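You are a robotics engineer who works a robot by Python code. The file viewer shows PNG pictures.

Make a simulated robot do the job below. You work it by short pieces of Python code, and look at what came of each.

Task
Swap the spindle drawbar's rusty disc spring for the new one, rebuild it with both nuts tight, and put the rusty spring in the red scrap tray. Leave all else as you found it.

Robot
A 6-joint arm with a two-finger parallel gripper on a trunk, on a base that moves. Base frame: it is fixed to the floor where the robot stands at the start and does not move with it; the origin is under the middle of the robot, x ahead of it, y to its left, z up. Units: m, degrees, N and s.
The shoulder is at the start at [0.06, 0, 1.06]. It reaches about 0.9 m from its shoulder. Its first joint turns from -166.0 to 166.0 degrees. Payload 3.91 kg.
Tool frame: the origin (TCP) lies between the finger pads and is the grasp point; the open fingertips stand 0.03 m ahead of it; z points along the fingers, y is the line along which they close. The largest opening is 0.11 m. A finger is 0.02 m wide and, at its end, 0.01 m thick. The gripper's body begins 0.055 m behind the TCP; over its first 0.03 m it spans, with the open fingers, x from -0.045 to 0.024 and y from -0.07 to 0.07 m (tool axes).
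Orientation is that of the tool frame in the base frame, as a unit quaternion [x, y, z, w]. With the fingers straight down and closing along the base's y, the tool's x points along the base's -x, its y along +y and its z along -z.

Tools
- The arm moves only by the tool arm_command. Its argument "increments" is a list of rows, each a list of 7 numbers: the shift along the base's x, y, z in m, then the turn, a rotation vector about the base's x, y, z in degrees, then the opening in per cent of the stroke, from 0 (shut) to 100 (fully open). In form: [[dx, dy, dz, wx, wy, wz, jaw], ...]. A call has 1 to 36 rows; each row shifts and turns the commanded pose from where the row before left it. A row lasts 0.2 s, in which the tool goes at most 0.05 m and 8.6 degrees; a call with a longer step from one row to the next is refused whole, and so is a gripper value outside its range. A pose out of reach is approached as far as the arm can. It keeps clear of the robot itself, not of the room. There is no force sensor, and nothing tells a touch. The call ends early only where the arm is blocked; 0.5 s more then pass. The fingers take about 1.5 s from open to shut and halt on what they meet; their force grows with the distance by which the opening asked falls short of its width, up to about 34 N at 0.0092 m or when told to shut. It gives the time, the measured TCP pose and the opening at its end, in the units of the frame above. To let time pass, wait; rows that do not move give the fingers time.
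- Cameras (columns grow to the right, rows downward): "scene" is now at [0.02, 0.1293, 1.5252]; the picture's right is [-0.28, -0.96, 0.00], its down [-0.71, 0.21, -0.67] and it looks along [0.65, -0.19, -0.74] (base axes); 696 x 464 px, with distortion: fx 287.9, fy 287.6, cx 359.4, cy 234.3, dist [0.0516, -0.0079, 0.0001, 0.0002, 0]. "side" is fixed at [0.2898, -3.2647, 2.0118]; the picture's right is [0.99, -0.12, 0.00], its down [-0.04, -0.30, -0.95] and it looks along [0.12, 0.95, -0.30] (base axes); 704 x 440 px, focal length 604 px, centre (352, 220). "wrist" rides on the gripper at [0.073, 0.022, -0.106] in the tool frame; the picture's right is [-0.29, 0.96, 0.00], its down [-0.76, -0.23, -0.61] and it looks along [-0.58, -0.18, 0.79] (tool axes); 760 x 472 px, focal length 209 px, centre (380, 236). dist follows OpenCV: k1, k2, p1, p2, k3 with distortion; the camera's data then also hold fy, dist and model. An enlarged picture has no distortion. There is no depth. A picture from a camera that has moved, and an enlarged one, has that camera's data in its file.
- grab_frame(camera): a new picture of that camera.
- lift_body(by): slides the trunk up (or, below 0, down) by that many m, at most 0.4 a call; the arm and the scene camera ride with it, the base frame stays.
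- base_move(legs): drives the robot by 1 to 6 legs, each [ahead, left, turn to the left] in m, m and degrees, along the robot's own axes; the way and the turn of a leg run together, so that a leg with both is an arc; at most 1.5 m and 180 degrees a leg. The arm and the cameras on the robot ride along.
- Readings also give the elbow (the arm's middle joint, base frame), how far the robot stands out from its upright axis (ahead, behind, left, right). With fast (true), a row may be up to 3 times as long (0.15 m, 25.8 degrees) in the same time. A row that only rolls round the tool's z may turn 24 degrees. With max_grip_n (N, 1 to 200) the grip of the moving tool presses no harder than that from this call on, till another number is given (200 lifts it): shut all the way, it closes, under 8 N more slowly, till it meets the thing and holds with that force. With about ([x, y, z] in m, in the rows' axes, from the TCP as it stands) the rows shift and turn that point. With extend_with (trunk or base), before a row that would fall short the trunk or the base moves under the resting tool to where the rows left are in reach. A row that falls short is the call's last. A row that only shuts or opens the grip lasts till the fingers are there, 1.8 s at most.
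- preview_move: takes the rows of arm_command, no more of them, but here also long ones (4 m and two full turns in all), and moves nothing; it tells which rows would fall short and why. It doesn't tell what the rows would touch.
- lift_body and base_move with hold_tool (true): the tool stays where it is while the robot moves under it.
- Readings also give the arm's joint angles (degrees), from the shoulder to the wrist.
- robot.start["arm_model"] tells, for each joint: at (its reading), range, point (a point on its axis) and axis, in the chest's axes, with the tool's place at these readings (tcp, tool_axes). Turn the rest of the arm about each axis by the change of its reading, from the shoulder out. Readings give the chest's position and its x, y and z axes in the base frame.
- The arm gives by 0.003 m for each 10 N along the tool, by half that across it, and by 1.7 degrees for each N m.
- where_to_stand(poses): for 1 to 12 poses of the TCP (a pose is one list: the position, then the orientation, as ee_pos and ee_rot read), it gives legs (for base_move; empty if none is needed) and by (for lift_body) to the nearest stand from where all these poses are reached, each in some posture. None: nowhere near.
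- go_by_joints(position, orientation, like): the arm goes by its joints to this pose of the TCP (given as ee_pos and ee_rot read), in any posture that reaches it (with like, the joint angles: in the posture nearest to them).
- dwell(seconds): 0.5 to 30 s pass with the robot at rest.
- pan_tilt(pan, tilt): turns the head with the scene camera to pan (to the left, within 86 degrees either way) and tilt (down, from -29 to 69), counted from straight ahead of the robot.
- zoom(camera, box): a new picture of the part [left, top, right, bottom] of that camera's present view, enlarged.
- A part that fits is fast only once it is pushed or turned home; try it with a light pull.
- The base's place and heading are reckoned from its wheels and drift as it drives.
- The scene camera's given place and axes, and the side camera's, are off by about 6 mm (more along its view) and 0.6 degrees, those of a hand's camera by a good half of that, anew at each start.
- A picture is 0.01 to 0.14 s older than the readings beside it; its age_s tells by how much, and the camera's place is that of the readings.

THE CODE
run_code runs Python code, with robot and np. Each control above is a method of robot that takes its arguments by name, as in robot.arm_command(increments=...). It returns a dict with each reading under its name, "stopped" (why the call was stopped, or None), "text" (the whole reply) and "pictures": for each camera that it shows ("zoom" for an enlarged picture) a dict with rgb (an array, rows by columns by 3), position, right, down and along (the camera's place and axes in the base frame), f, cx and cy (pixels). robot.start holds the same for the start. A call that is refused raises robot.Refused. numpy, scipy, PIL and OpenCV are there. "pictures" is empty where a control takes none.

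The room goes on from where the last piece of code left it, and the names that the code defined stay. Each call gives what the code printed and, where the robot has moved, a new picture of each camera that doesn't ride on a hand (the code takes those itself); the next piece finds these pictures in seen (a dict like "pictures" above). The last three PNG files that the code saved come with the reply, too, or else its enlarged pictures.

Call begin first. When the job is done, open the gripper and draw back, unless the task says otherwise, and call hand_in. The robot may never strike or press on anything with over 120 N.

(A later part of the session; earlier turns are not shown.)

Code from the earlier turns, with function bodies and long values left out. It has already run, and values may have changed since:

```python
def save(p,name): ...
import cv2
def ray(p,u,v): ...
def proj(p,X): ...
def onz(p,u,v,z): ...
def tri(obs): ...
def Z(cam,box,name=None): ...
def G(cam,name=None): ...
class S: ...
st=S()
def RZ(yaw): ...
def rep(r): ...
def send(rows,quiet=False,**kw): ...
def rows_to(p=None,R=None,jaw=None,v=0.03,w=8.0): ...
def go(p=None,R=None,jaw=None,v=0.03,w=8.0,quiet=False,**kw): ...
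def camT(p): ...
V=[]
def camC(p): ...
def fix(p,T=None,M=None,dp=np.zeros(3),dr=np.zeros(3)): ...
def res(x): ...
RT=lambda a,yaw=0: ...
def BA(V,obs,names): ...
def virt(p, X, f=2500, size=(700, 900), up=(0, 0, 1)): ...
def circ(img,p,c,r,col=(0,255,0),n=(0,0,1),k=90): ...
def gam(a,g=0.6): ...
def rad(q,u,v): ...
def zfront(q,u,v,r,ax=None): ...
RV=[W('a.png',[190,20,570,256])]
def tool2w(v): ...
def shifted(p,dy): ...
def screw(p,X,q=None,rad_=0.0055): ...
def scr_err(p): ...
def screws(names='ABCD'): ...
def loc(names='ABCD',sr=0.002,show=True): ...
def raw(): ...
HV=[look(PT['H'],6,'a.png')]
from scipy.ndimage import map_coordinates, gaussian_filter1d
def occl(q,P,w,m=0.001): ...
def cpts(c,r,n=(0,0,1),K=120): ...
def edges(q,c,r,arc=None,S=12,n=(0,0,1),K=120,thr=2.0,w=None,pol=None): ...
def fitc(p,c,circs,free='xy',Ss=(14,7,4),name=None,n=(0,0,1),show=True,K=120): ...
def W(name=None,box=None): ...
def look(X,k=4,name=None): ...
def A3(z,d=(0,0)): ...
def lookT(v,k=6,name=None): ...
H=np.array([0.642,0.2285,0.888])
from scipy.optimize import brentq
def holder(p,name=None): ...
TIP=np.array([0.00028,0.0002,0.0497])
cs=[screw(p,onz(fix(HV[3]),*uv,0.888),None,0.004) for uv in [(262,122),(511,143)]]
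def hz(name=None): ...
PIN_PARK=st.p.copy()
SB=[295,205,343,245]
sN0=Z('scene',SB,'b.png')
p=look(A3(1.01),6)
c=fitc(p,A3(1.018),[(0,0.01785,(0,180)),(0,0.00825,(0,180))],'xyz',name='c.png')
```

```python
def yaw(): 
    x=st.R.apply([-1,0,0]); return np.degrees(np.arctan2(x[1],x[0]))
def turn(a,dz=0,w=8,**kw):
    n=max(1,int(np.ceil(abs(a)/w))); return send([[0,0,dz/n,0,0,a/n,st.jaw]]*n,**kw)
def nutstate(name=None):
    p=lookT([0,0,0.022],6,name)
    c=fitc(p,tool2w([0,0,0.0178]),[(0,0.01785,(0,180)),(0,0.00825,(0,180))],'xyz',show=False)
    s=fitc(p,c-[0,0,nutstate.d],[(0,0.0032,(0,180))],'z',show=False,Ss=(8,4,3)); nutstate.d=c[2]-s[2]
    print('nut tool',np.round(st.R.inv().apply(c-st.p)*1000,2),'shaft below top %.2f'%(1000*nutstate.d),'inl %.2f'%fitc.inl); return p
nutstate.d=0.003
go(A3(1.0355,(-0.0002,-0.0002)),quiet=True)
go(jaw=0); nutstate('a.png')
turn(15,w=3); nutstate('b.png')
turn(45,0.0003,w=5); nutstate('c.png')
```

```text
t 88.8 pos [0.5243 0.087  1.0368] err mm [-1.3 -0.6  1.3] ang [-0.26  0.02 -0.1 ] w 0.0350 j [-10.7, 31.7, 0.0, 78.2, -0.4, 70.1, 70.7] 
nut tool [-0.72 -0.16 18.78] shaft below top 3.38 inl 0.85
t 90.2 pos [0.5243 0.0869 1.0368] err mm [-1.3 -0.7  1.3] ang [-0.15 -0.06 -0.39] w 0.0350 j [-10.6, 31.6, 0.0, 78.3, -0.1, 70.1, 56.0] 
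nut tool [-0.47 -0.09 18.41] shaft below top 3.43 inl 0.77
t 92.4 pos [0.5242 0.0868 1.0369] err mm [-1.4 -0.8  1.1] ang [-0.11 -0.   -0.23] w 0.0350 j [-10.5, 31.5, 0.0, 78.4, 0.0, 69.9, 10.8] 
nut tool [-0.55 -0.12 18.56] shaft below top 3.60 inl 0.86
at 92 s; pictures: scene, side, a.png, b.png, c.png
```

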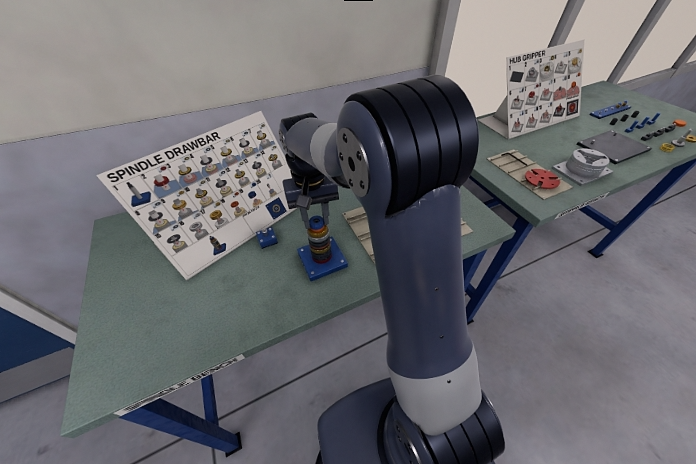

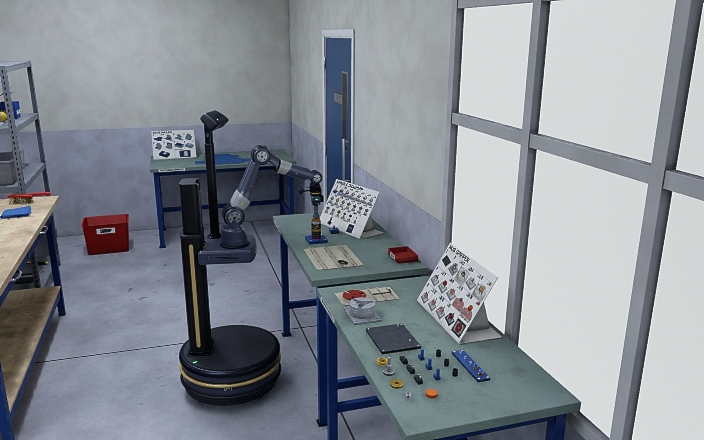

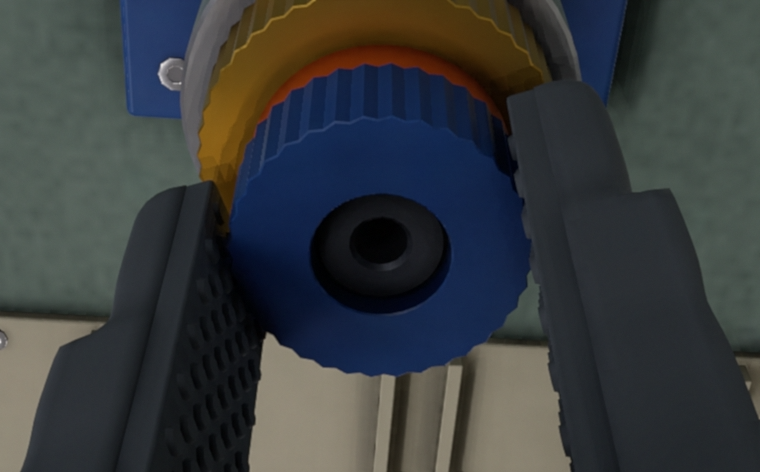

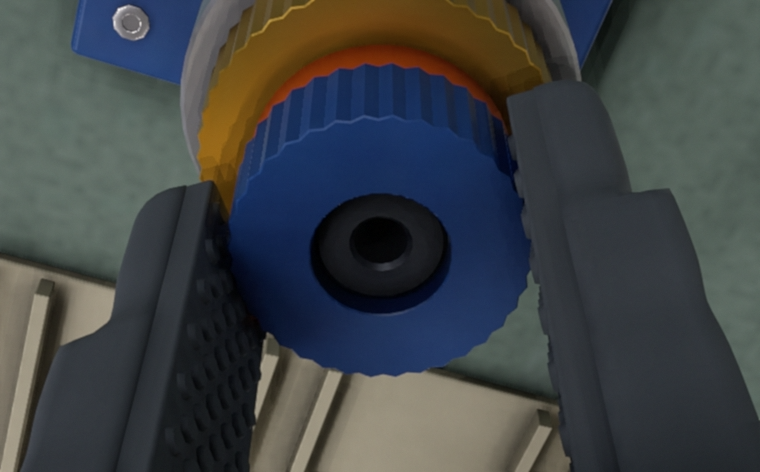

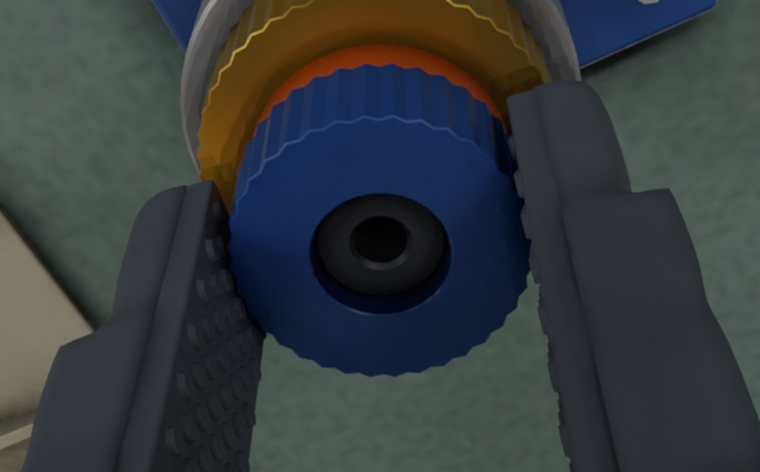

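```python
turn(85,0.0005); nutstate('a.png'); turn(85,0.0005); nutstate('b.png'); tot=230; print(yaw())
go(jaw=45); nutstate()
turn(-320,w=16); nutstate()
go(jaw=0); nutstate()
turn(160,0.0009); nutstate('c.png'); tot+=160
```

```text
t 95.0 pos [0.5244 0.0866 1.0373] err mm [-1.2 -1.   1. ] ang [ 0.16 -0.01 -0.11] w 0.0350 j [-10.4, 31.7, 0.0, 78.2, 0.1, 70.1, -74.5] 
nut tool [-0.71 -0.08 18.77] shaft below top 3.98 inl 0.86
t 97.5 pos [0.5241 0.0879 1.0383] err mm [-1.5  0.3  1.5] ang [-0.01 -0.11  0.13] w 0.0350 j [-10.5, 31.6, 0.0, 78.2, 0.0, 70.1, -159.7] 
nut tool [ 0.14  0.15 17.36] shaft below top 4.24 inl 0.89
170.0
t 98.0 pos [0.5241 0.0876 1.0368] err mm [-1.5  0.   0. ] ang [-0.22  0.13  0.36] w 0.0490 j [-10.5, 31.7, 0.0, 78.4, 0.0, 69.9, -159.8] 
nut tool [ 0.56 -0.12 15.77] shaft below top 4.26 inl 0.91
t 102.5 pos [0.5245 0.0867 1.0374] err mm [-1.1 -0.9  0.6] ang [-0.14  0.08 -0.09] w 0.0490 j [-10.6, 31.7, 0.0, 78.3, -0.1, 70.0, 160.8] 
nut tool [-0.29  0.45 16.33] shaft below top 2.75 inl 0.54
t 103.2 pos [0.5239 0.0866 1.0371] err mm [-1.7 -1.   0.3] ang [-0.17  0.19 -0.09] w 0.0349 j [-10.6, 31.8, 0.0, 78.1, -0.2, 70.2, 160.9] 
nut tool [-0.56  0.12 16.45] shaft below top 2.71 inl 0.51
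t 107.6 pos [0.5223 0.0869 1.0372] err mm [-3.3 -0.7 -0.5] ang [0.1  0.12 0.21] w 0.0349 j [-10.4, 31.6, 0.0, 78.2, 0.2, 70.1, 0.2] 
nut tool [-0.92 -0.07 17.19] shaft below top 3.07 inl 0.59
at 108 s; pictures: scene, side, a.png, b.png, c.png
```

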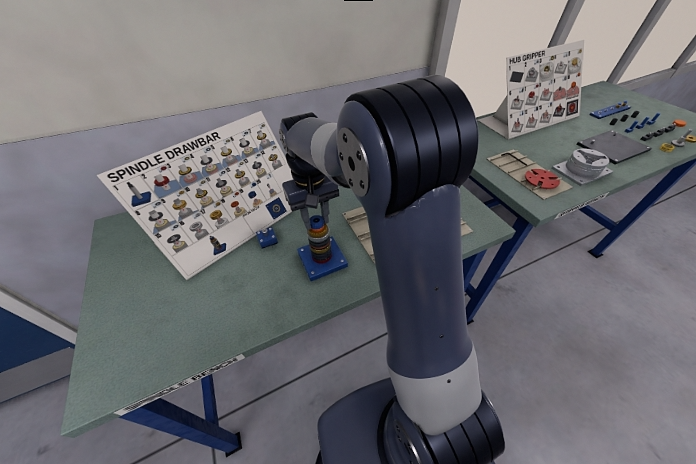

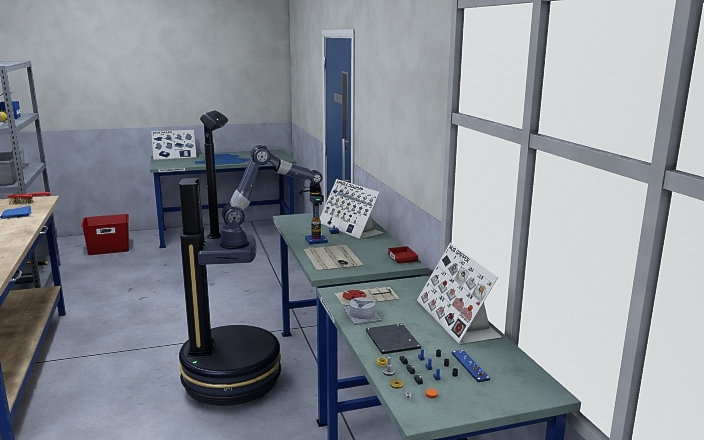

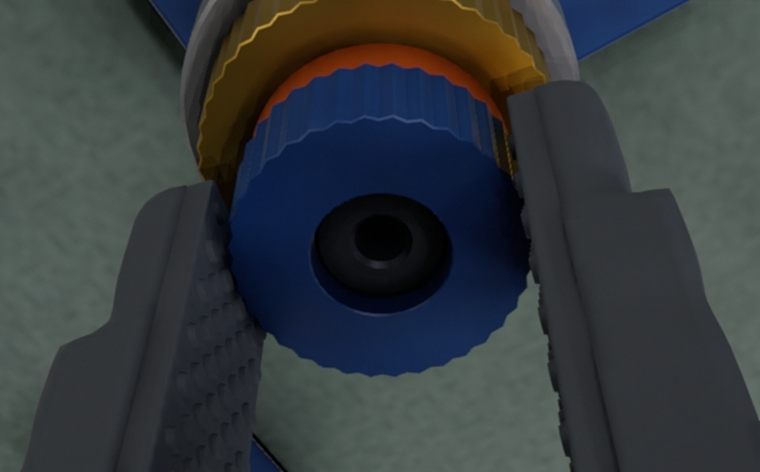

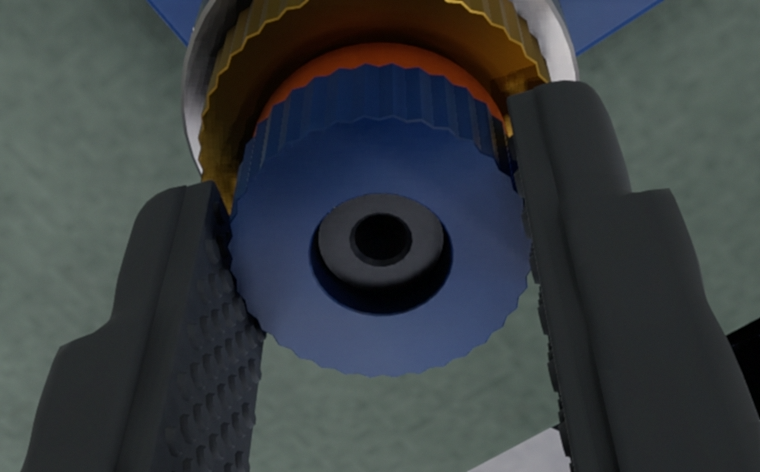

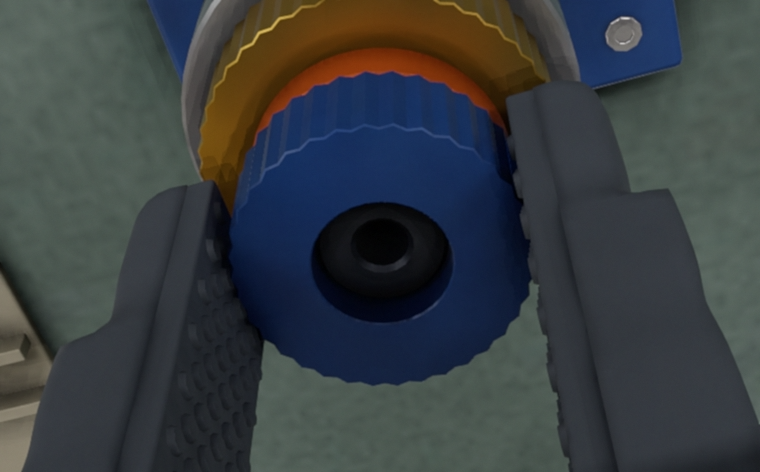

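```python
def nutstate(name=None,g=None):
    p=lookT([0,0,0.022],6,name)
    c=fitc(p,tool2w([0,0,nutstate.zt]),[(0,0.01785,(0,180)),(0,0.00825,(0,180))],'xyz',show=False)
    s=fitc(p,c-[0,0,nutstate.d if g is None else g],[(0,0.0239,(0,50))],'z',show=False,Ss=(10,5,3)); nutstate.d=c[2]-s[2]
    print('nut tool',np.round(st.R.inv().apply(c-st.p)*1000,2),'top above brass %.2f'%(1000*nutstate.d),'inl %.2f'%fitc.inl); return c
nutstate.d=0.023; nutstate.zt=0.0172
nutstate()
turn(160,0.0008); tot+=160; nutstate('a.png')
d0=nutstate.d; go(st.p+[0,0,0.0025],v=0.0013); nutstate('b.png'); go(st.p-[0,0,0.0025],v=0.0013); print(tot)
```

```text
nut tool [-0.92 -0.08 17.2 ] top above brass 21.91 inl 0.67
t 111.9 pos [0.5247 0.0863 1.0382] err mm [-0.9 -1.3 -0.3] ang [-0.25 -0.21  0.24] w 0.0349 j [-10.6, 31.6, 0.0, 78.2, -0.2, 70.1, -159.5] 
nut tool [-0.32  0.16 16.15] top above brass 21.45 inl 0.60
t 112.5 pos [0.5247 0.0863 1.0382] err mm [-0.9 -1.3 -2.8] ang [-0.25 -0.21  0.13] w 0.0349 j [-10.6, 31.5, 0.0, 78.2, -0.2, 70.1, -159.4] 
nut tool [-0.38  0.15 16.21] top above brass 21.64 inl 0.60
t 113.0 pos [0.5247 0.0863 1.0382] err mm [-0.9 -1.3 -0.3] ang [-0.24 -0.09  0.02] w 0.0349 j [-10.6, 31.6, 0.0, 78.2, -0.2, 70.1, -159.2] 
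550
at 113 s; pictures: scene, side, a.png, b.png
```

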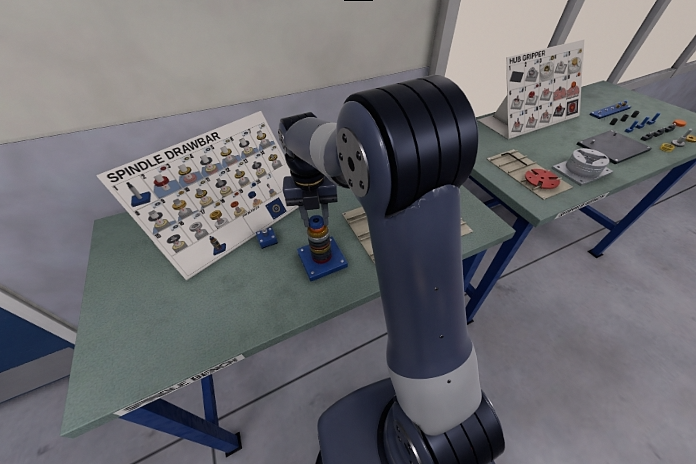

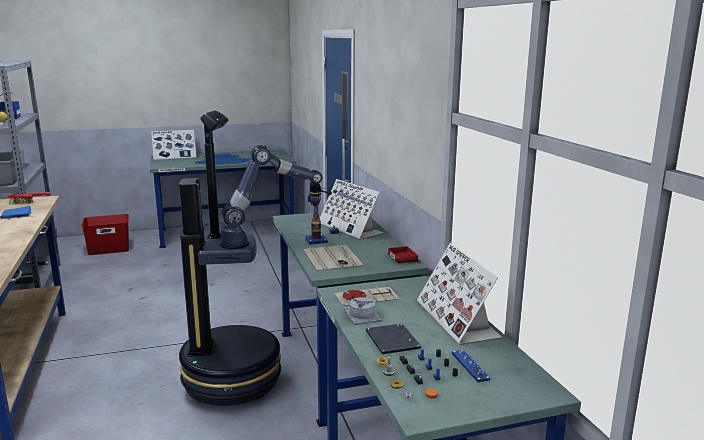

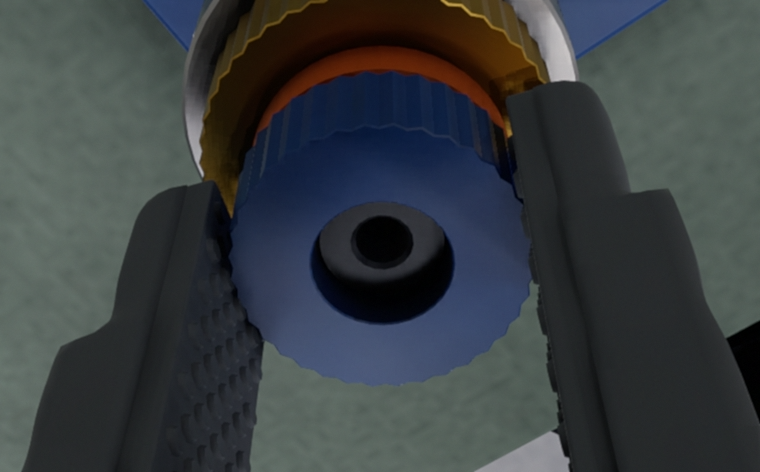

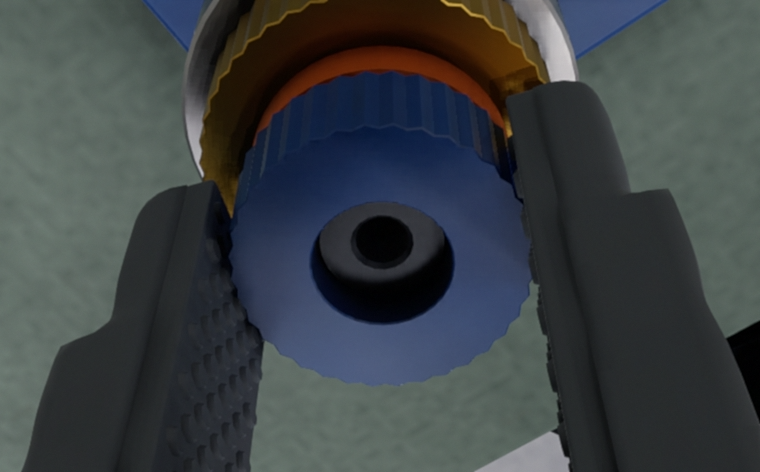

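```python
def pulltest(h=0.003):
    z0=st.last['ee_pos'][2]; r=go(st.p+[0,0,h],v=0.0015,quiet=True); dz=r['ee_pos'][2]-z0
    print('pull: rose %.1f mm of %.1f'%(dz*1000,h*1000)); return dz
def unscrew_stroke(pitch,jopen,a=320,name=None):
    go(jaw=jopen,quiet=True); turn(-a,w=16,quiet=True); go(jaw=0,quiet=True); turn(a,pitch*a/360,w=10)
    dz=pulltest()
    return dz
for k in range(3):
    dz=unscrew_stroke(0.0015,45); tot+=320
    nutstate('abc'[k]+'.png')
    if dz>0.0015: print('free?',tot); break
    go(st.p-[0,0,0.003],v=0.0015,quiet=True)
print(tot)
```

```text
t 125.6 pos [0.524  0.0864 1.0385] err mm [-1.6 -1.2 -1.3] ang [-0.11  0.01  0.02] w 0.0348 j [-10.5, 31.8, 0.0, 77.9, -0.1, 70.4, -159.4] 
pull: rose 0.0 mm of 3.0
nut tool [-0.69 -0.01 15.56] top above brass 24.21 inl 0.61
t 139.6 pos [0.5234 0.0871 1.0379] err mm [-2.2 -0.5 -3.3] ang [ 0.11 -0.01  0.02] w 0.0348 j [-10.4, 31.7, 0.0, 78.1, 0.2, 70.3, -159.7] 
pull: rose 0.0 mm of 3.0
nut tool [-0.74 -0.14 14.85] top above brass 26.45 inl 0.75
t 154.0 pos [0.524  0.0862 1.0388] err mm [-1.6 -1.4 -3.7] ang [-0.23  0.02  0.02] w 0.0348 j [-10.6, 31.6, 0.0, 78.2, -0.2, 70.1, -159.4] 
pull: rose 1.2 mm of 3.0
nut tool [ 1.16  0.65 16.96] top above brass 32.44 inl 0.50
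1510
at 155 s; pictures: scene, side, a.png, b.png, c.png
```

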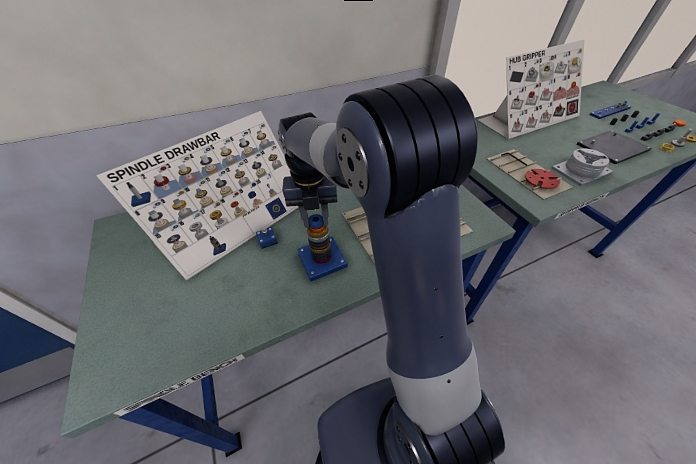

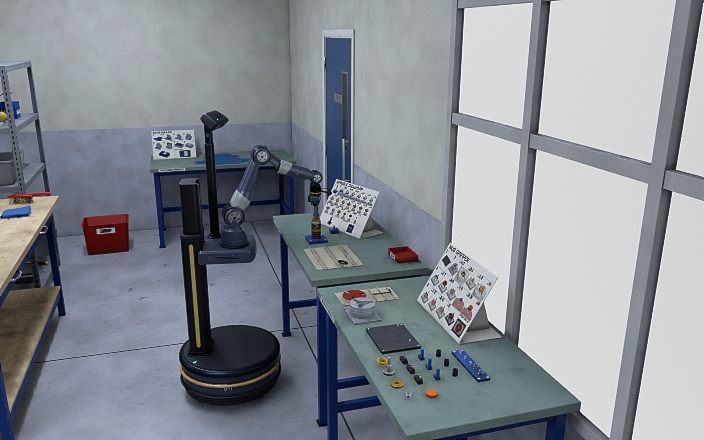

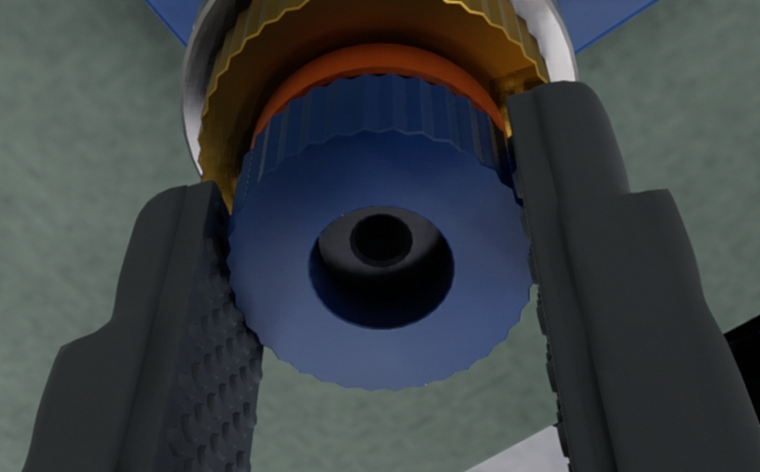

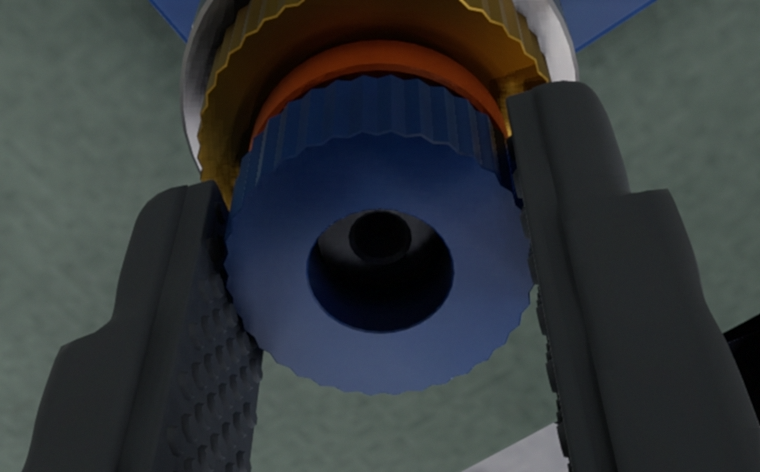

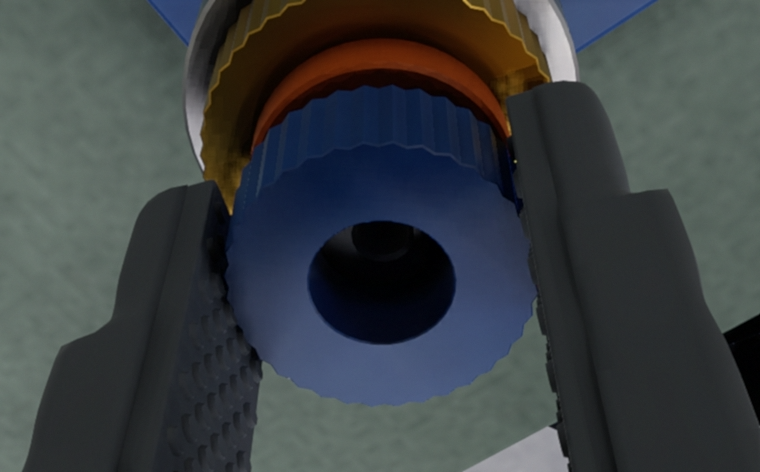

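```python
for l in st.log[-26:]: print(np.round(l[0],4),l[2],'dz %.1f'%((l[2][2]-l[0][2])*1000),l[4])
print(st.last['text'])
s=Z('scene',SB,'a.png'); s=Z('side',[295,200,340,230],'b.png')
```

```text
[0.5256 0.0876 1.0368] [0.5241, 0.0879, 1.0383] dz 1.5 0.035
[0.5256 0.0876 1.0368] [0.5241, 0.0876, 1.0368] dz 0.0 0.049
[0.5256 0.0876 1.0368] [0.5245, 0.0867, 1.0374] dz 0.6 0.049
[0.5256 0.0876 1.0368] [0.5239, 0.0866, 1.0371] dz 0.3 0.0349
[0.5256 0.0876 1.0377] [0.5223, 0.0869, 1.0372] dz -0.5 0.0349
[0.5256 0.0876 1.0385] [0.5247, 0.0863, 1.0382] dz -0.3 0.0349
[0.5256 0.0876 1.041 ] [0.5247, 0.0863, 1.0382] dz -2.8 0.0349
[0.5256 0.0876 1.0385] [0.5247, 0.0863, 1.0382] dz -0.3 0.0349
[0.5256 0.0876 1.0385] [0.5237, 0.0865, 1.0371] dz -1.4 0.0499
[0.5256 0.0876 1.0385] [0.5239, 0.0859, 1.0375] dz -1.0 0.0499
[0.5256 0.0876 1.0385] [0.5249, 0.088, 1.037] dz -1.5 0.035
[0.5256 0.0876 1.0398] [0.524, 0.0864, 1.0385] dz -1.3 0.0348
[0.5256 0.0876 1.0428] [0.524, 0.0864, 1.0385] dz -4.3 0.0348
[0.5256 0.0876 1.0398] [0.524, 0.0864, 1.0385] dz -1.3 0.0348
[0.5256 0.0876 1.0398] [0.5259, 0.0876, 1.0365] dz -3.3 0.0499
[0.5256 0.0876 1.0398] [0.5244, 0.0873, 1.0369] dz -2.9 0.0499
[0.5256 0.0876 1.0398] [0.5239, 0.0872, 1.0373] dz -2.5 0.0348
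[0.5256 0.0876 1.0412] [0.5234, 0.0871, 1.0379] dz -3.3 0.0348
[0.5256 0.0876 1.0442] [0.5234, 0.0871, 1.0379] dz -6.3 0.0348
[0.5256 0.0876 1.0412] [0.5234, 0.0871, 1.0379] dz -3.3 0.0348
[0.5256 0.0876 1.0412] [0.5251, 0.0881, 1.0374] dz -3.8 0.0496
[0.5256 0.0876 1.0412] [0.5254, 0.0882, 1.0356] dz -5.6 0.0496
[0.5256 0.0876 1.0412] [0.5251, 0.0879, 1.0359] dz -5.3 0.0348
[0.5256 0.0876 1.0425] [0.524, 0.0862, 1.0388] dz -3.7 0.0348
[0.5256 0.0876 1.0455] [0.5246, 0.087, 1.04] dz -5.5 0.0348
[0.5256 0.0876 1.0425] [0.5247, 0.0872, 1.0387] dz -3.8 0.0348
t: 155.4
ee_pos: [0.5247, 0.0872, 1.0387]
ee_rot: [0.996, -0.087, 0.0, 0.002]
width: 0.0348
joint angles: [-10.7, 31.7, 0.0, 78.1, -0.2, 70.1, -159.3]
elbow: [0.2209, 0.0327, 1.386]
joints allow a turn about the tool's z of: [330.0, -10.0]
trunk travel left (down, up): [-0.5, 0.09]
robot x, y, heading: [-0.001, 0.0001, 0.1]
stands out: [0.618, 0.296, 0.296, 0.296]
chest position: [0.0013, -0.0001, 1.0595]
chest axes: [[1.0, -0.0001, -0.0007], [0.0001, 1.0, -0.0004], [0.0007, 0.0004, 1.0]]
head pan, tilt: [-16.5, 47.6]
at 155 s; pictures: a.png, b.png
```

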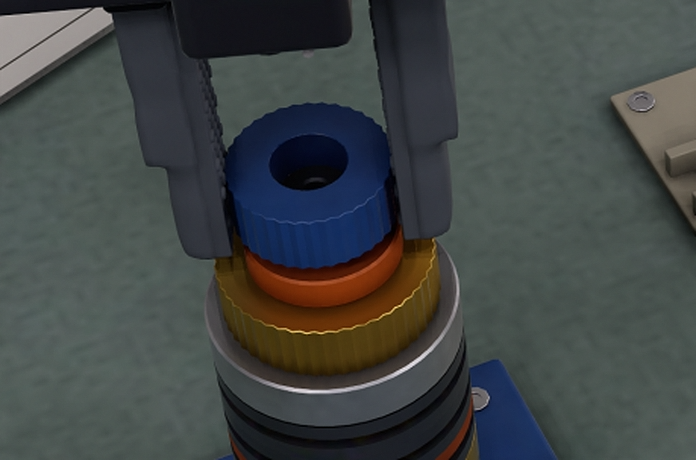

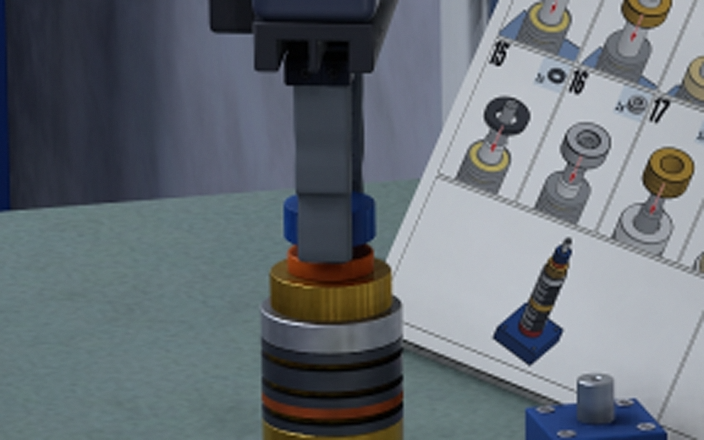

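```python
st.p[2]-=0.0046
def scene_shift(a,b,box):
    x0,y0,x1,y1=box; A=cv2.cvtColor(a['rgb'],cv2.COLOR_RGB2GRAY).astype(np.float32); B=cv2.cvtColor(b['rgb'],cv2.COLOR_RGB2GRAY).astype(np.float32)
    m=cv2.matchTemplate(b['rgb'],np.ascontiguousarray(a['rgb'][y0:y1,x0:x1]),cv2.TM_CCOEFF_NORMED); _,v,_,(x,y)=cv2.minMaxLoc(m)
    def sub(l,c,r): return 0.5*(l-r)/(l-2*c+r)
    return x+sub(*m[y,x-1:x+2])-x0,y+sub(*m[y-1:y+2,x])-y0,v
s0=Z('scene',SB); pulltest(0.003); s1=Z('scene',SB,'a.png'); print(scene_shift(s0,s1,(255,110,365,265)),scene_shift(s0,s1,(250,320,400,420)),scene_shift(sN0,s1,(260,125,370,280)),s0['f'])
```

```text
pull: rose -0.2 mm of 3.0
(np.float32(1.5421753), np.float32(-3.6486664), 0.9779877066612244) (np.float32(0.9579468), np.float32(-0.38104248), 0.9727116227149963) (np.float32(-4.6529846), np.float32(-21.669876), 0.7042942047119141) 3311.8
at 156 s; pictures: scene, side, a.png
```

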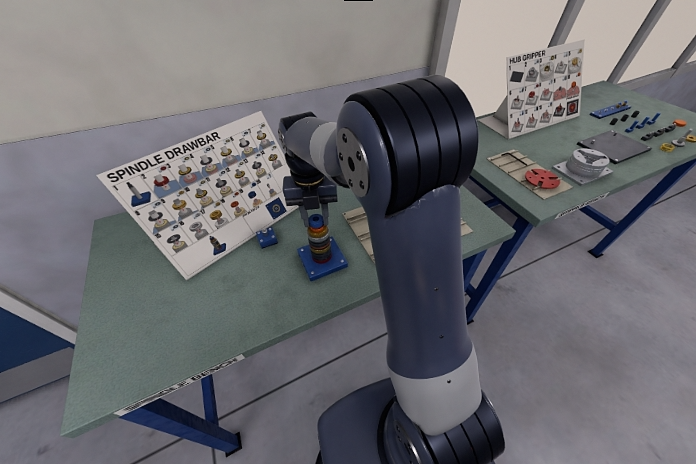

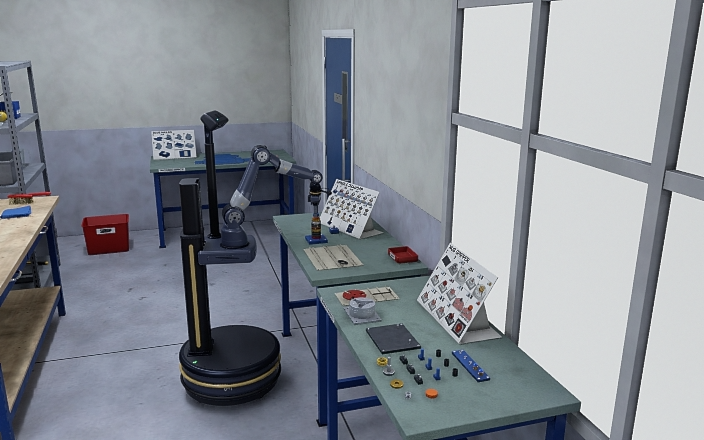

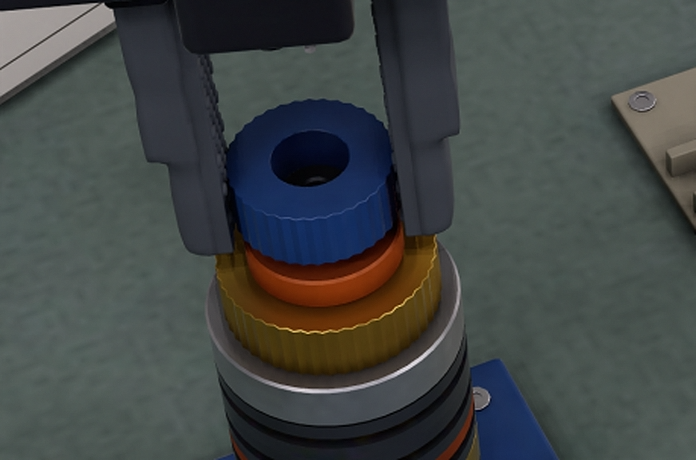

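```python
s0=s1; pulltest(0.002); s1=Z('scene',SB,'a.png'); print(scene_shift(s0,s1,(255,110,365,260)),scene_shift(s0,s1,(250,320,400,420))); rep(st.last)
```

```text
pull: rose 2.0 mm of 2.0
(np.float32(-0.38513184), np.float32(-3.4359665), 0.9788178205490112) (np.float32(0.12724304), np.float32(0.64178467), 0.9708742499351501)
t 156.7 pos [0.5237 0.0877 1.0405] err mm [-1.9  0.1 -2.4] ang [-0.24 -0.09  0.02] w 0.0348 j [-10.7, 31.3, 0.0, 78.2, -0.2, 70.3, -159.3]
at 157 s; pictures: scene, side, a.png
```

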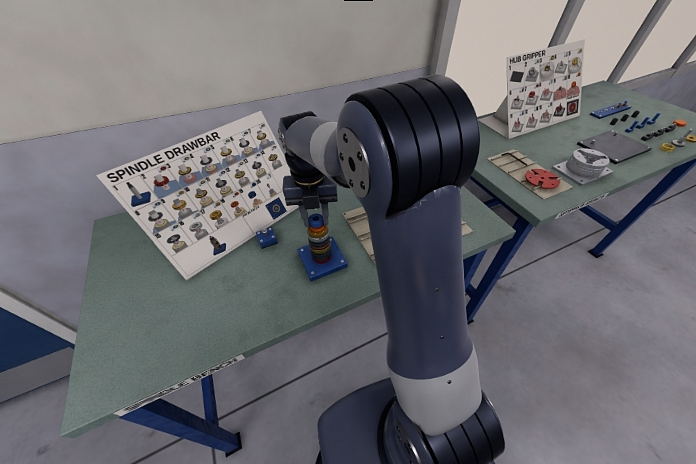

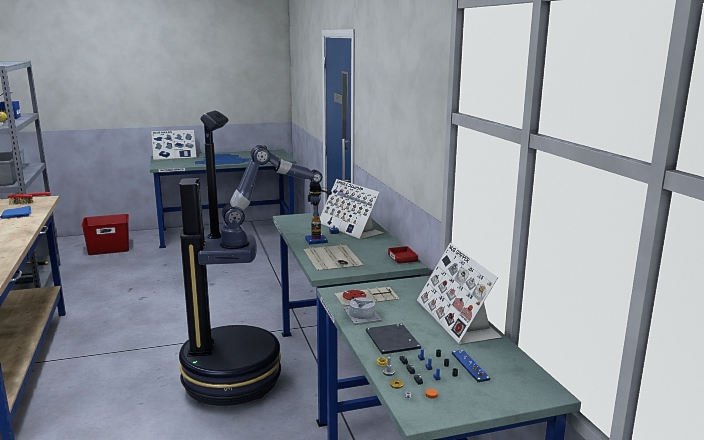

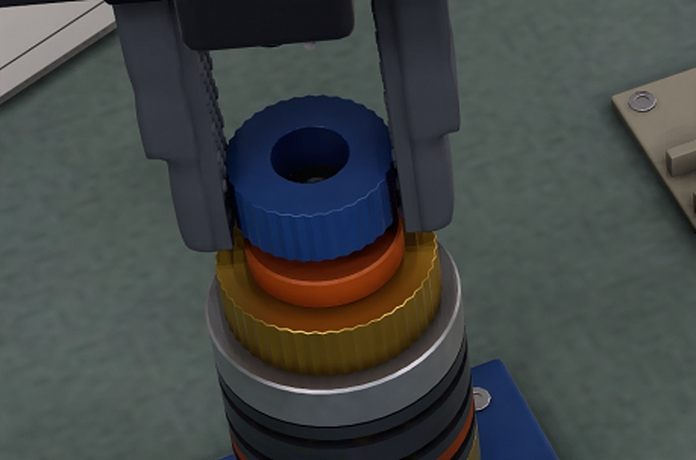

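```python
s0=s1; pulltest(0.003); s1=Z('scene',SB); sh=scene_shift(s0,s1,(255,110,365,255)); print(sh)
if sh[1]<-5:
    go(st.p+[0,0,0.008],v=0.002); go(st.p+[0,0,0.02],v=0.005)
    turn(-170,w=12)
    p=lookT([0,0,0.045],5,'a.png'); s1=Z('scene',[290,190,348,245],'b.png')
    c=fitc(p,tool2w([0,0,0.0125]),[(0,0.01785,(0,180)),(0,0.00825,(0,180))],'xyz',name='c.png')
```

```text
pull: rose 4.6 mm of 3.0
(np.float32(-6.886368), np.float32(-14.351051), 0.8592718839645386)
t 158.6 pos [0.525  0.0866 1.053 ] err mm [-0.6 -1.  -0.9] ang [-0.22  0.13  0.02] w 0.0348 j [-10.6, 30.8, 0.0, 76.8, -0.1, 72.4, -159.4] 
t 159.8 pos [0.5234 0.0888 1.0726] err mm [-2.2  1.2 -1.3] ang [-0.22  0.13  0.02] w 0.0348 j [-10.7, 29.5, 0.0, 75.1, -0.1, 75.4, -159.3] 
t 163.2 pos [0.525  0.0887 1.0722] err mm [-0.6  1.1 -1.7] ang [ 0.11  0.11 -0.  ] w 0.0348 j [-10.5, 29.7, 0.0, 74.9, 0.3, 75.5, 10.4] 
fit [0.5263 0.0875 1.061 ]  n  pts [84, 120] inl 0.78 tool mm [-0.71 -0.11 12.89]
at 163 s; pictures: scene, side, a.png, b.png, c.png
```

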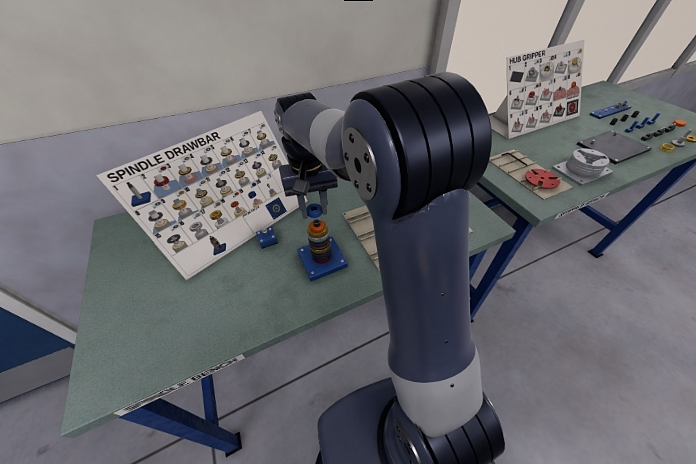

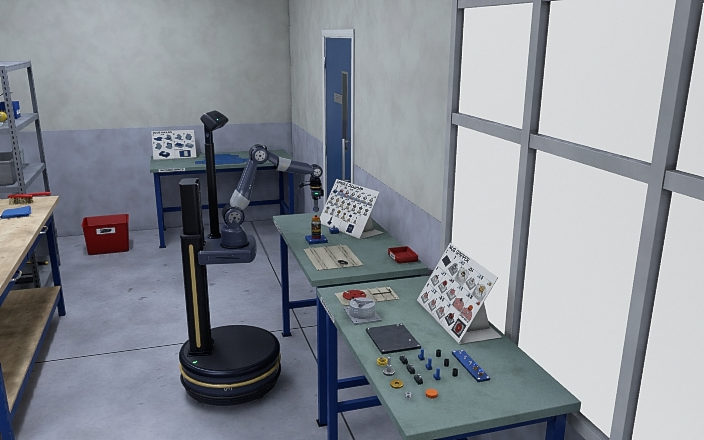

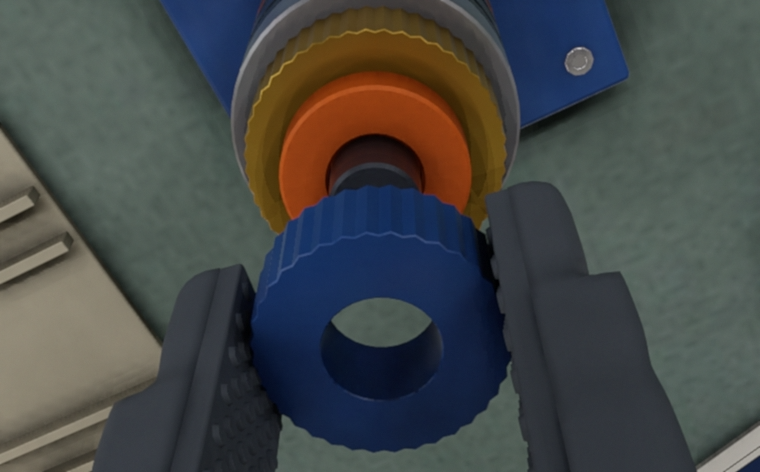

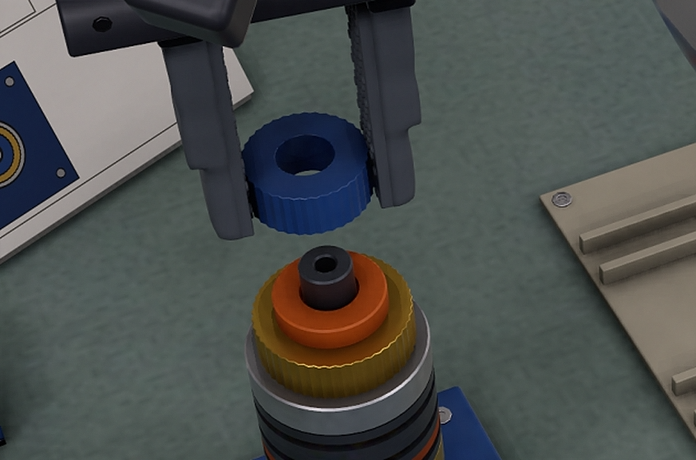

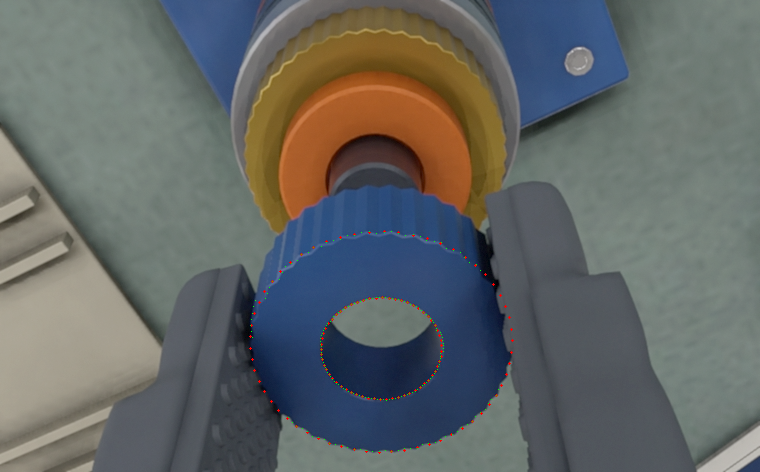

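```python
st.p[2]-=0.002
L0=[(521,63),(531,102),(554,217),(560,245)]; Lv=[(117,215),(136,244),(200,337),(217,358)]
for a,b in zip(L0,Lv): print(tri([(fix(RV[0]),*a),(fix(V[0]),*b)]))
for a,b in zip([(76,326),(96,347),(157,408),(173,425)],[(165,148),(194,190),(274,313),(292,341)]): print(tri([(fix(RV[0]),*a),(fix(RV[1]),*b)]))
def top(p,c,z,half=0.2,res=0.0005):
    q=fix(p) if 'cmd_p' in p else p; n=int(2*half/res); uu,vv=np.meshgrid(np.arange(n),np.arange(n))
    P=np.stack([c[0]+half-vv*res,c[1]+half-uu*res,np.full(uu.shape,z)],-1); m=proj(q,P).astype(np.float32)
    return cv2.remap(np.ascontiguousarray(p['rgb']),m[...,0],m[...,1],cv2.INTER_LINEAR)
go([0.52,0.0,1.08],quiet=True); go([0.51,-0.10,1.05],RZ(-80.8)); 
p=W('a.png',[190,0,570,236]); RV.append(p)
save(top(RV[0],(0.59,-0.2),0.870),'b.png'); save(top(p,(0.59,-0.2),0.870),'c.png')
```

```text
(array([ 0.4773, -0.0494,  0.8639]), [0.0008, 0.0008])
(array([ 0.4947, -0.0464,  0.8658]), [0.0013, 0.0013])
(array([ 0.5571, -0.0371,  0.8666]), [0.001, 0.001])
(array([ 0.575 , -0.0339,  0.865 ]), [0.0017, 0.0017])
(array([ 0.5302, -0.3675,  0.8734]), [0.0012, 0.0012])
(array([ 0.5474, -0.3632,  0.8759]), [0.0011, 0.0011])
(array([ 0.6083, -0.3545,  0.8744]), [0.0018, 0.0018])
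(array([ 0.6258, -0.3513,  0.8755]), [0.0011, 0.0011])
t 167.0 pos [ 0.5088 -0.1015  1.0519] err mm [-1.2 -1.5  1.9] ang [ 0.01 -0.16 -0.12] w 0.0348 j [12.8, 29.0, 0.0, 79.7, 0.0, 71.2, 68.1]
at 167 s; pictures: scene, side, a.png, b.png, c.png
```

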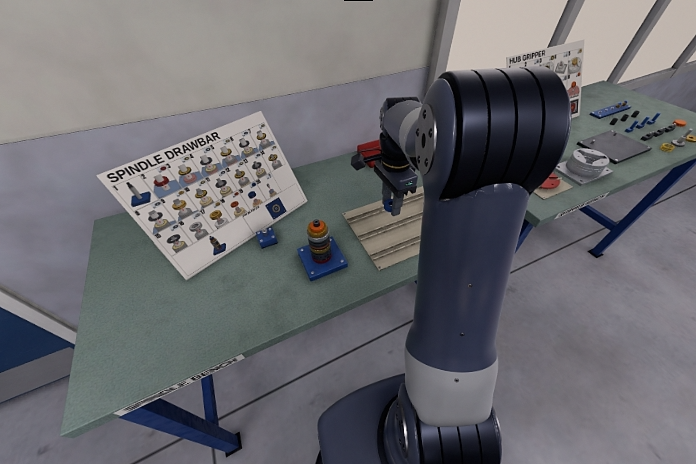

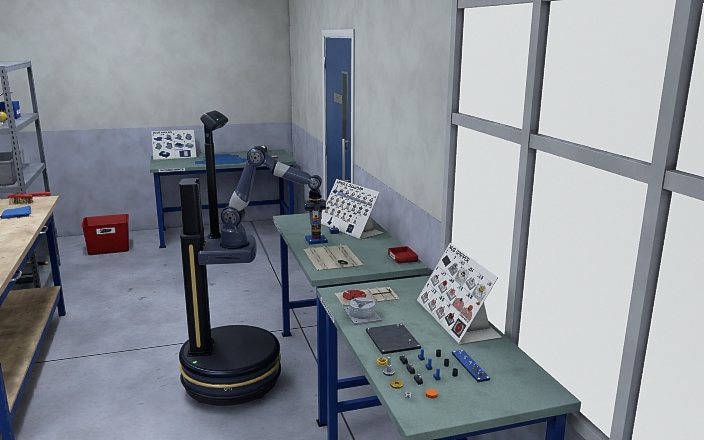

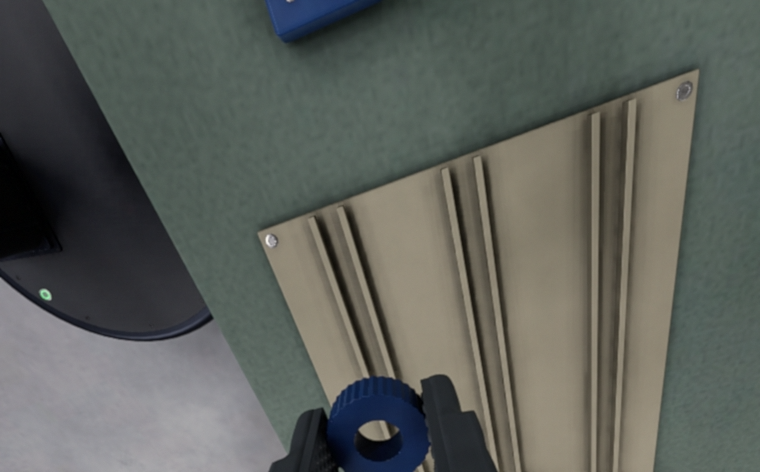

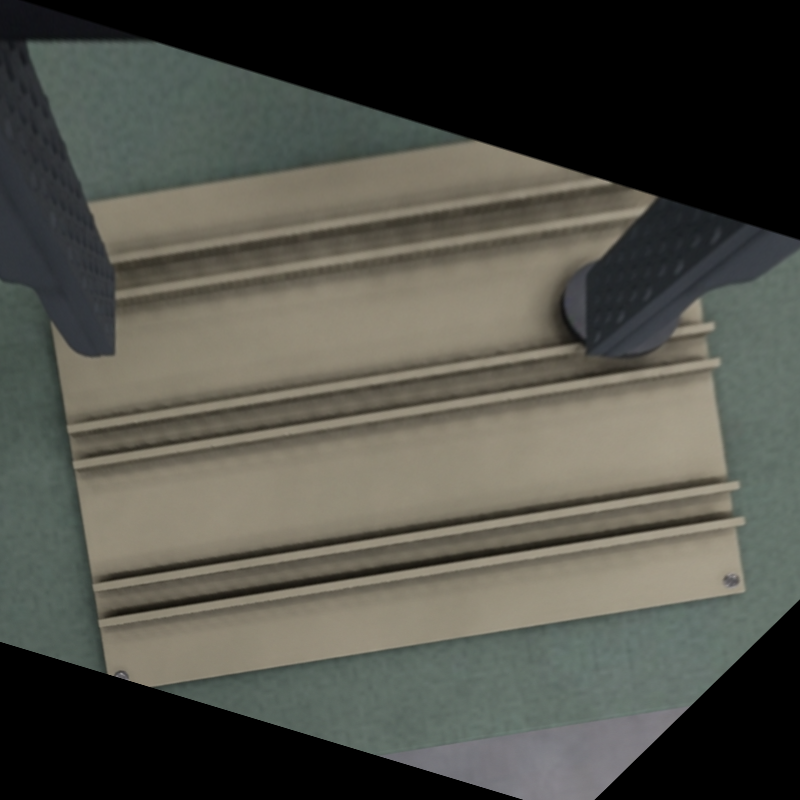

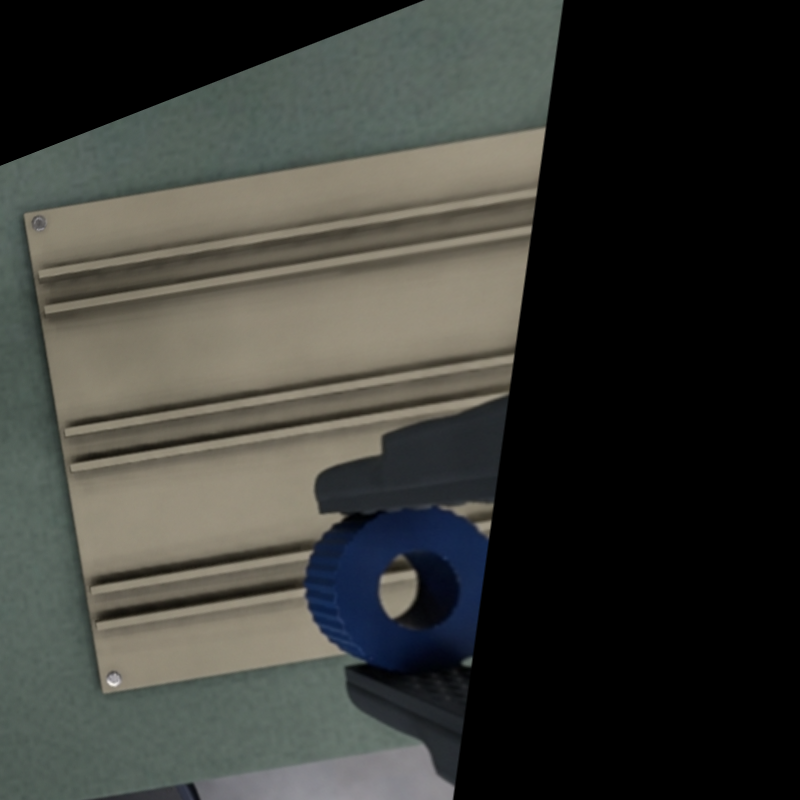

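```python
ang=np.radians(9.0); ER=np.array([np.sin(ang),-np.cos(ang),0]); EN=np.array([np.cos(ang),np.sin(ang),0])
RK0=np.array([0.4865,-0.0485,0.8705])
def slot(row,s,dz=0): return RK0+EN*0.08*row+ER*s+[0,0,dz]
def railfit(name=None,k=2.5,srange=(0.035,0.06),show=True):
    """rails' sideways offset and top height, as seen in the commanded frame"""
    g=st.p.copy(); g[2]=RK0[2]; dirc=st.R.apply([1,0,0]); sg=np.sign(dirc@ER)
    p=look(g+sg*ER*0.035,k); q=fix(p)
    s0=(g-RK0)@ER; ss=s0+sg*np.linspace(*srange,25); ss=ss[(ss>0.005)&(ss<0.32)]
    if len(ss)<5: ss=np.linspace(0.30,0.32,15) if s0>0.15 else np.linspace(0.005,0.025,15)
    gray=cv2.GaussianBlur(p['rgb'].astype(np.float32)[...,0],(0,0),0.7)
    row0=int(round((g-RK0)@EN/0.08)); cs=[0.08*r+d for r in range(3) if abs(r-row0)<=1 for d in (-0.009,0.009)]
    def samp(n,z):
        P=RK0+ss[:,None]*ER+n*EN; P[:,2]=z; uv=proj(q,P)
        ok=(uv[:,0]>1)&(uv[:,0]<758)&(uv[:,1]>1)&(uv[:,1]<470)
        v=map_coordinates(gray,[uv[:,1],uv[:,0]],order=1); v[~ok]=np.nan; return v
    def score(dn,z):
        t=0
        for c in cs:
            for e in (-1,1):
                d=samp(c+dn+e*0.0016,z)-samp(c+dn+e*0.0024,z)
                if np.isfinite(d).sum()>3: t+=np.nanmedian(d)
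        return t
    best=max((score(dn,z),dn,z) for dn in np.arange(-0.004,0.0041,0.0005) for z in np.arange(0.864,0.8771,0.001))
    best=max((score(dn,z),dn,z) for dn in best[1]+np.arange(-0.0005,0.00051,0.0001) for z in best[2]+np.arange(-0.001,0.00101,0.0002))
    if name:
        im=gam(p['rgb'],0.8).copy()
        for c in cs:
            for e in (-1,1):
                P=RK0+ss[::6,None]*ER+(c+best[1]+e*0.002)*EN; P[:,2]=best[2]
                for u,v in proj(q,P): cv2.circle(im,(int(round(u)),int(round(v))),1,(255,0,0),-1)
        save(im,name)
    if show: print('rails: score %.0f offset %.1f mm top z %.4f'%(best[0],best[1]*1000,best[2]))
    return best[1],best[2]
SL=dict(blue=(0,0.25),orange=(0,0.195),brass=(0,0.135),silver=(0,0.065))
go([0.51,-0.15,1.03],RZ(9),quiet=True); go(slot(*SL['blue'],0.10),RZ(99))
go(slot(*SL['blue'],0.0269+0.008),v=0.015); railfit('a.png')
```

```text
t 172.6 pos [ 0.5259 -0.2961  0.9701] err mm [ 0.3 -0.7 -0.4] ang [0.06 0.25 0.24] w 0.0348 j [32.5, 47.7, 0.0, 63.7, -0.1, 68.6, -131.6] 
t 174.7 pos [ 0.5237 -0.2976  0.9058] err mm [-1.9 -2.2  0.4] ang [-0.17  0.15 -0.08] w 0.0348 j [32.5, 53.0, 0.0, 66.5, -0.2, 60.5, -131.5] 
rails: score 341 offset 1.3 mm top z 0.8716
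at 175 s; pictures: scene, side, a.png
```

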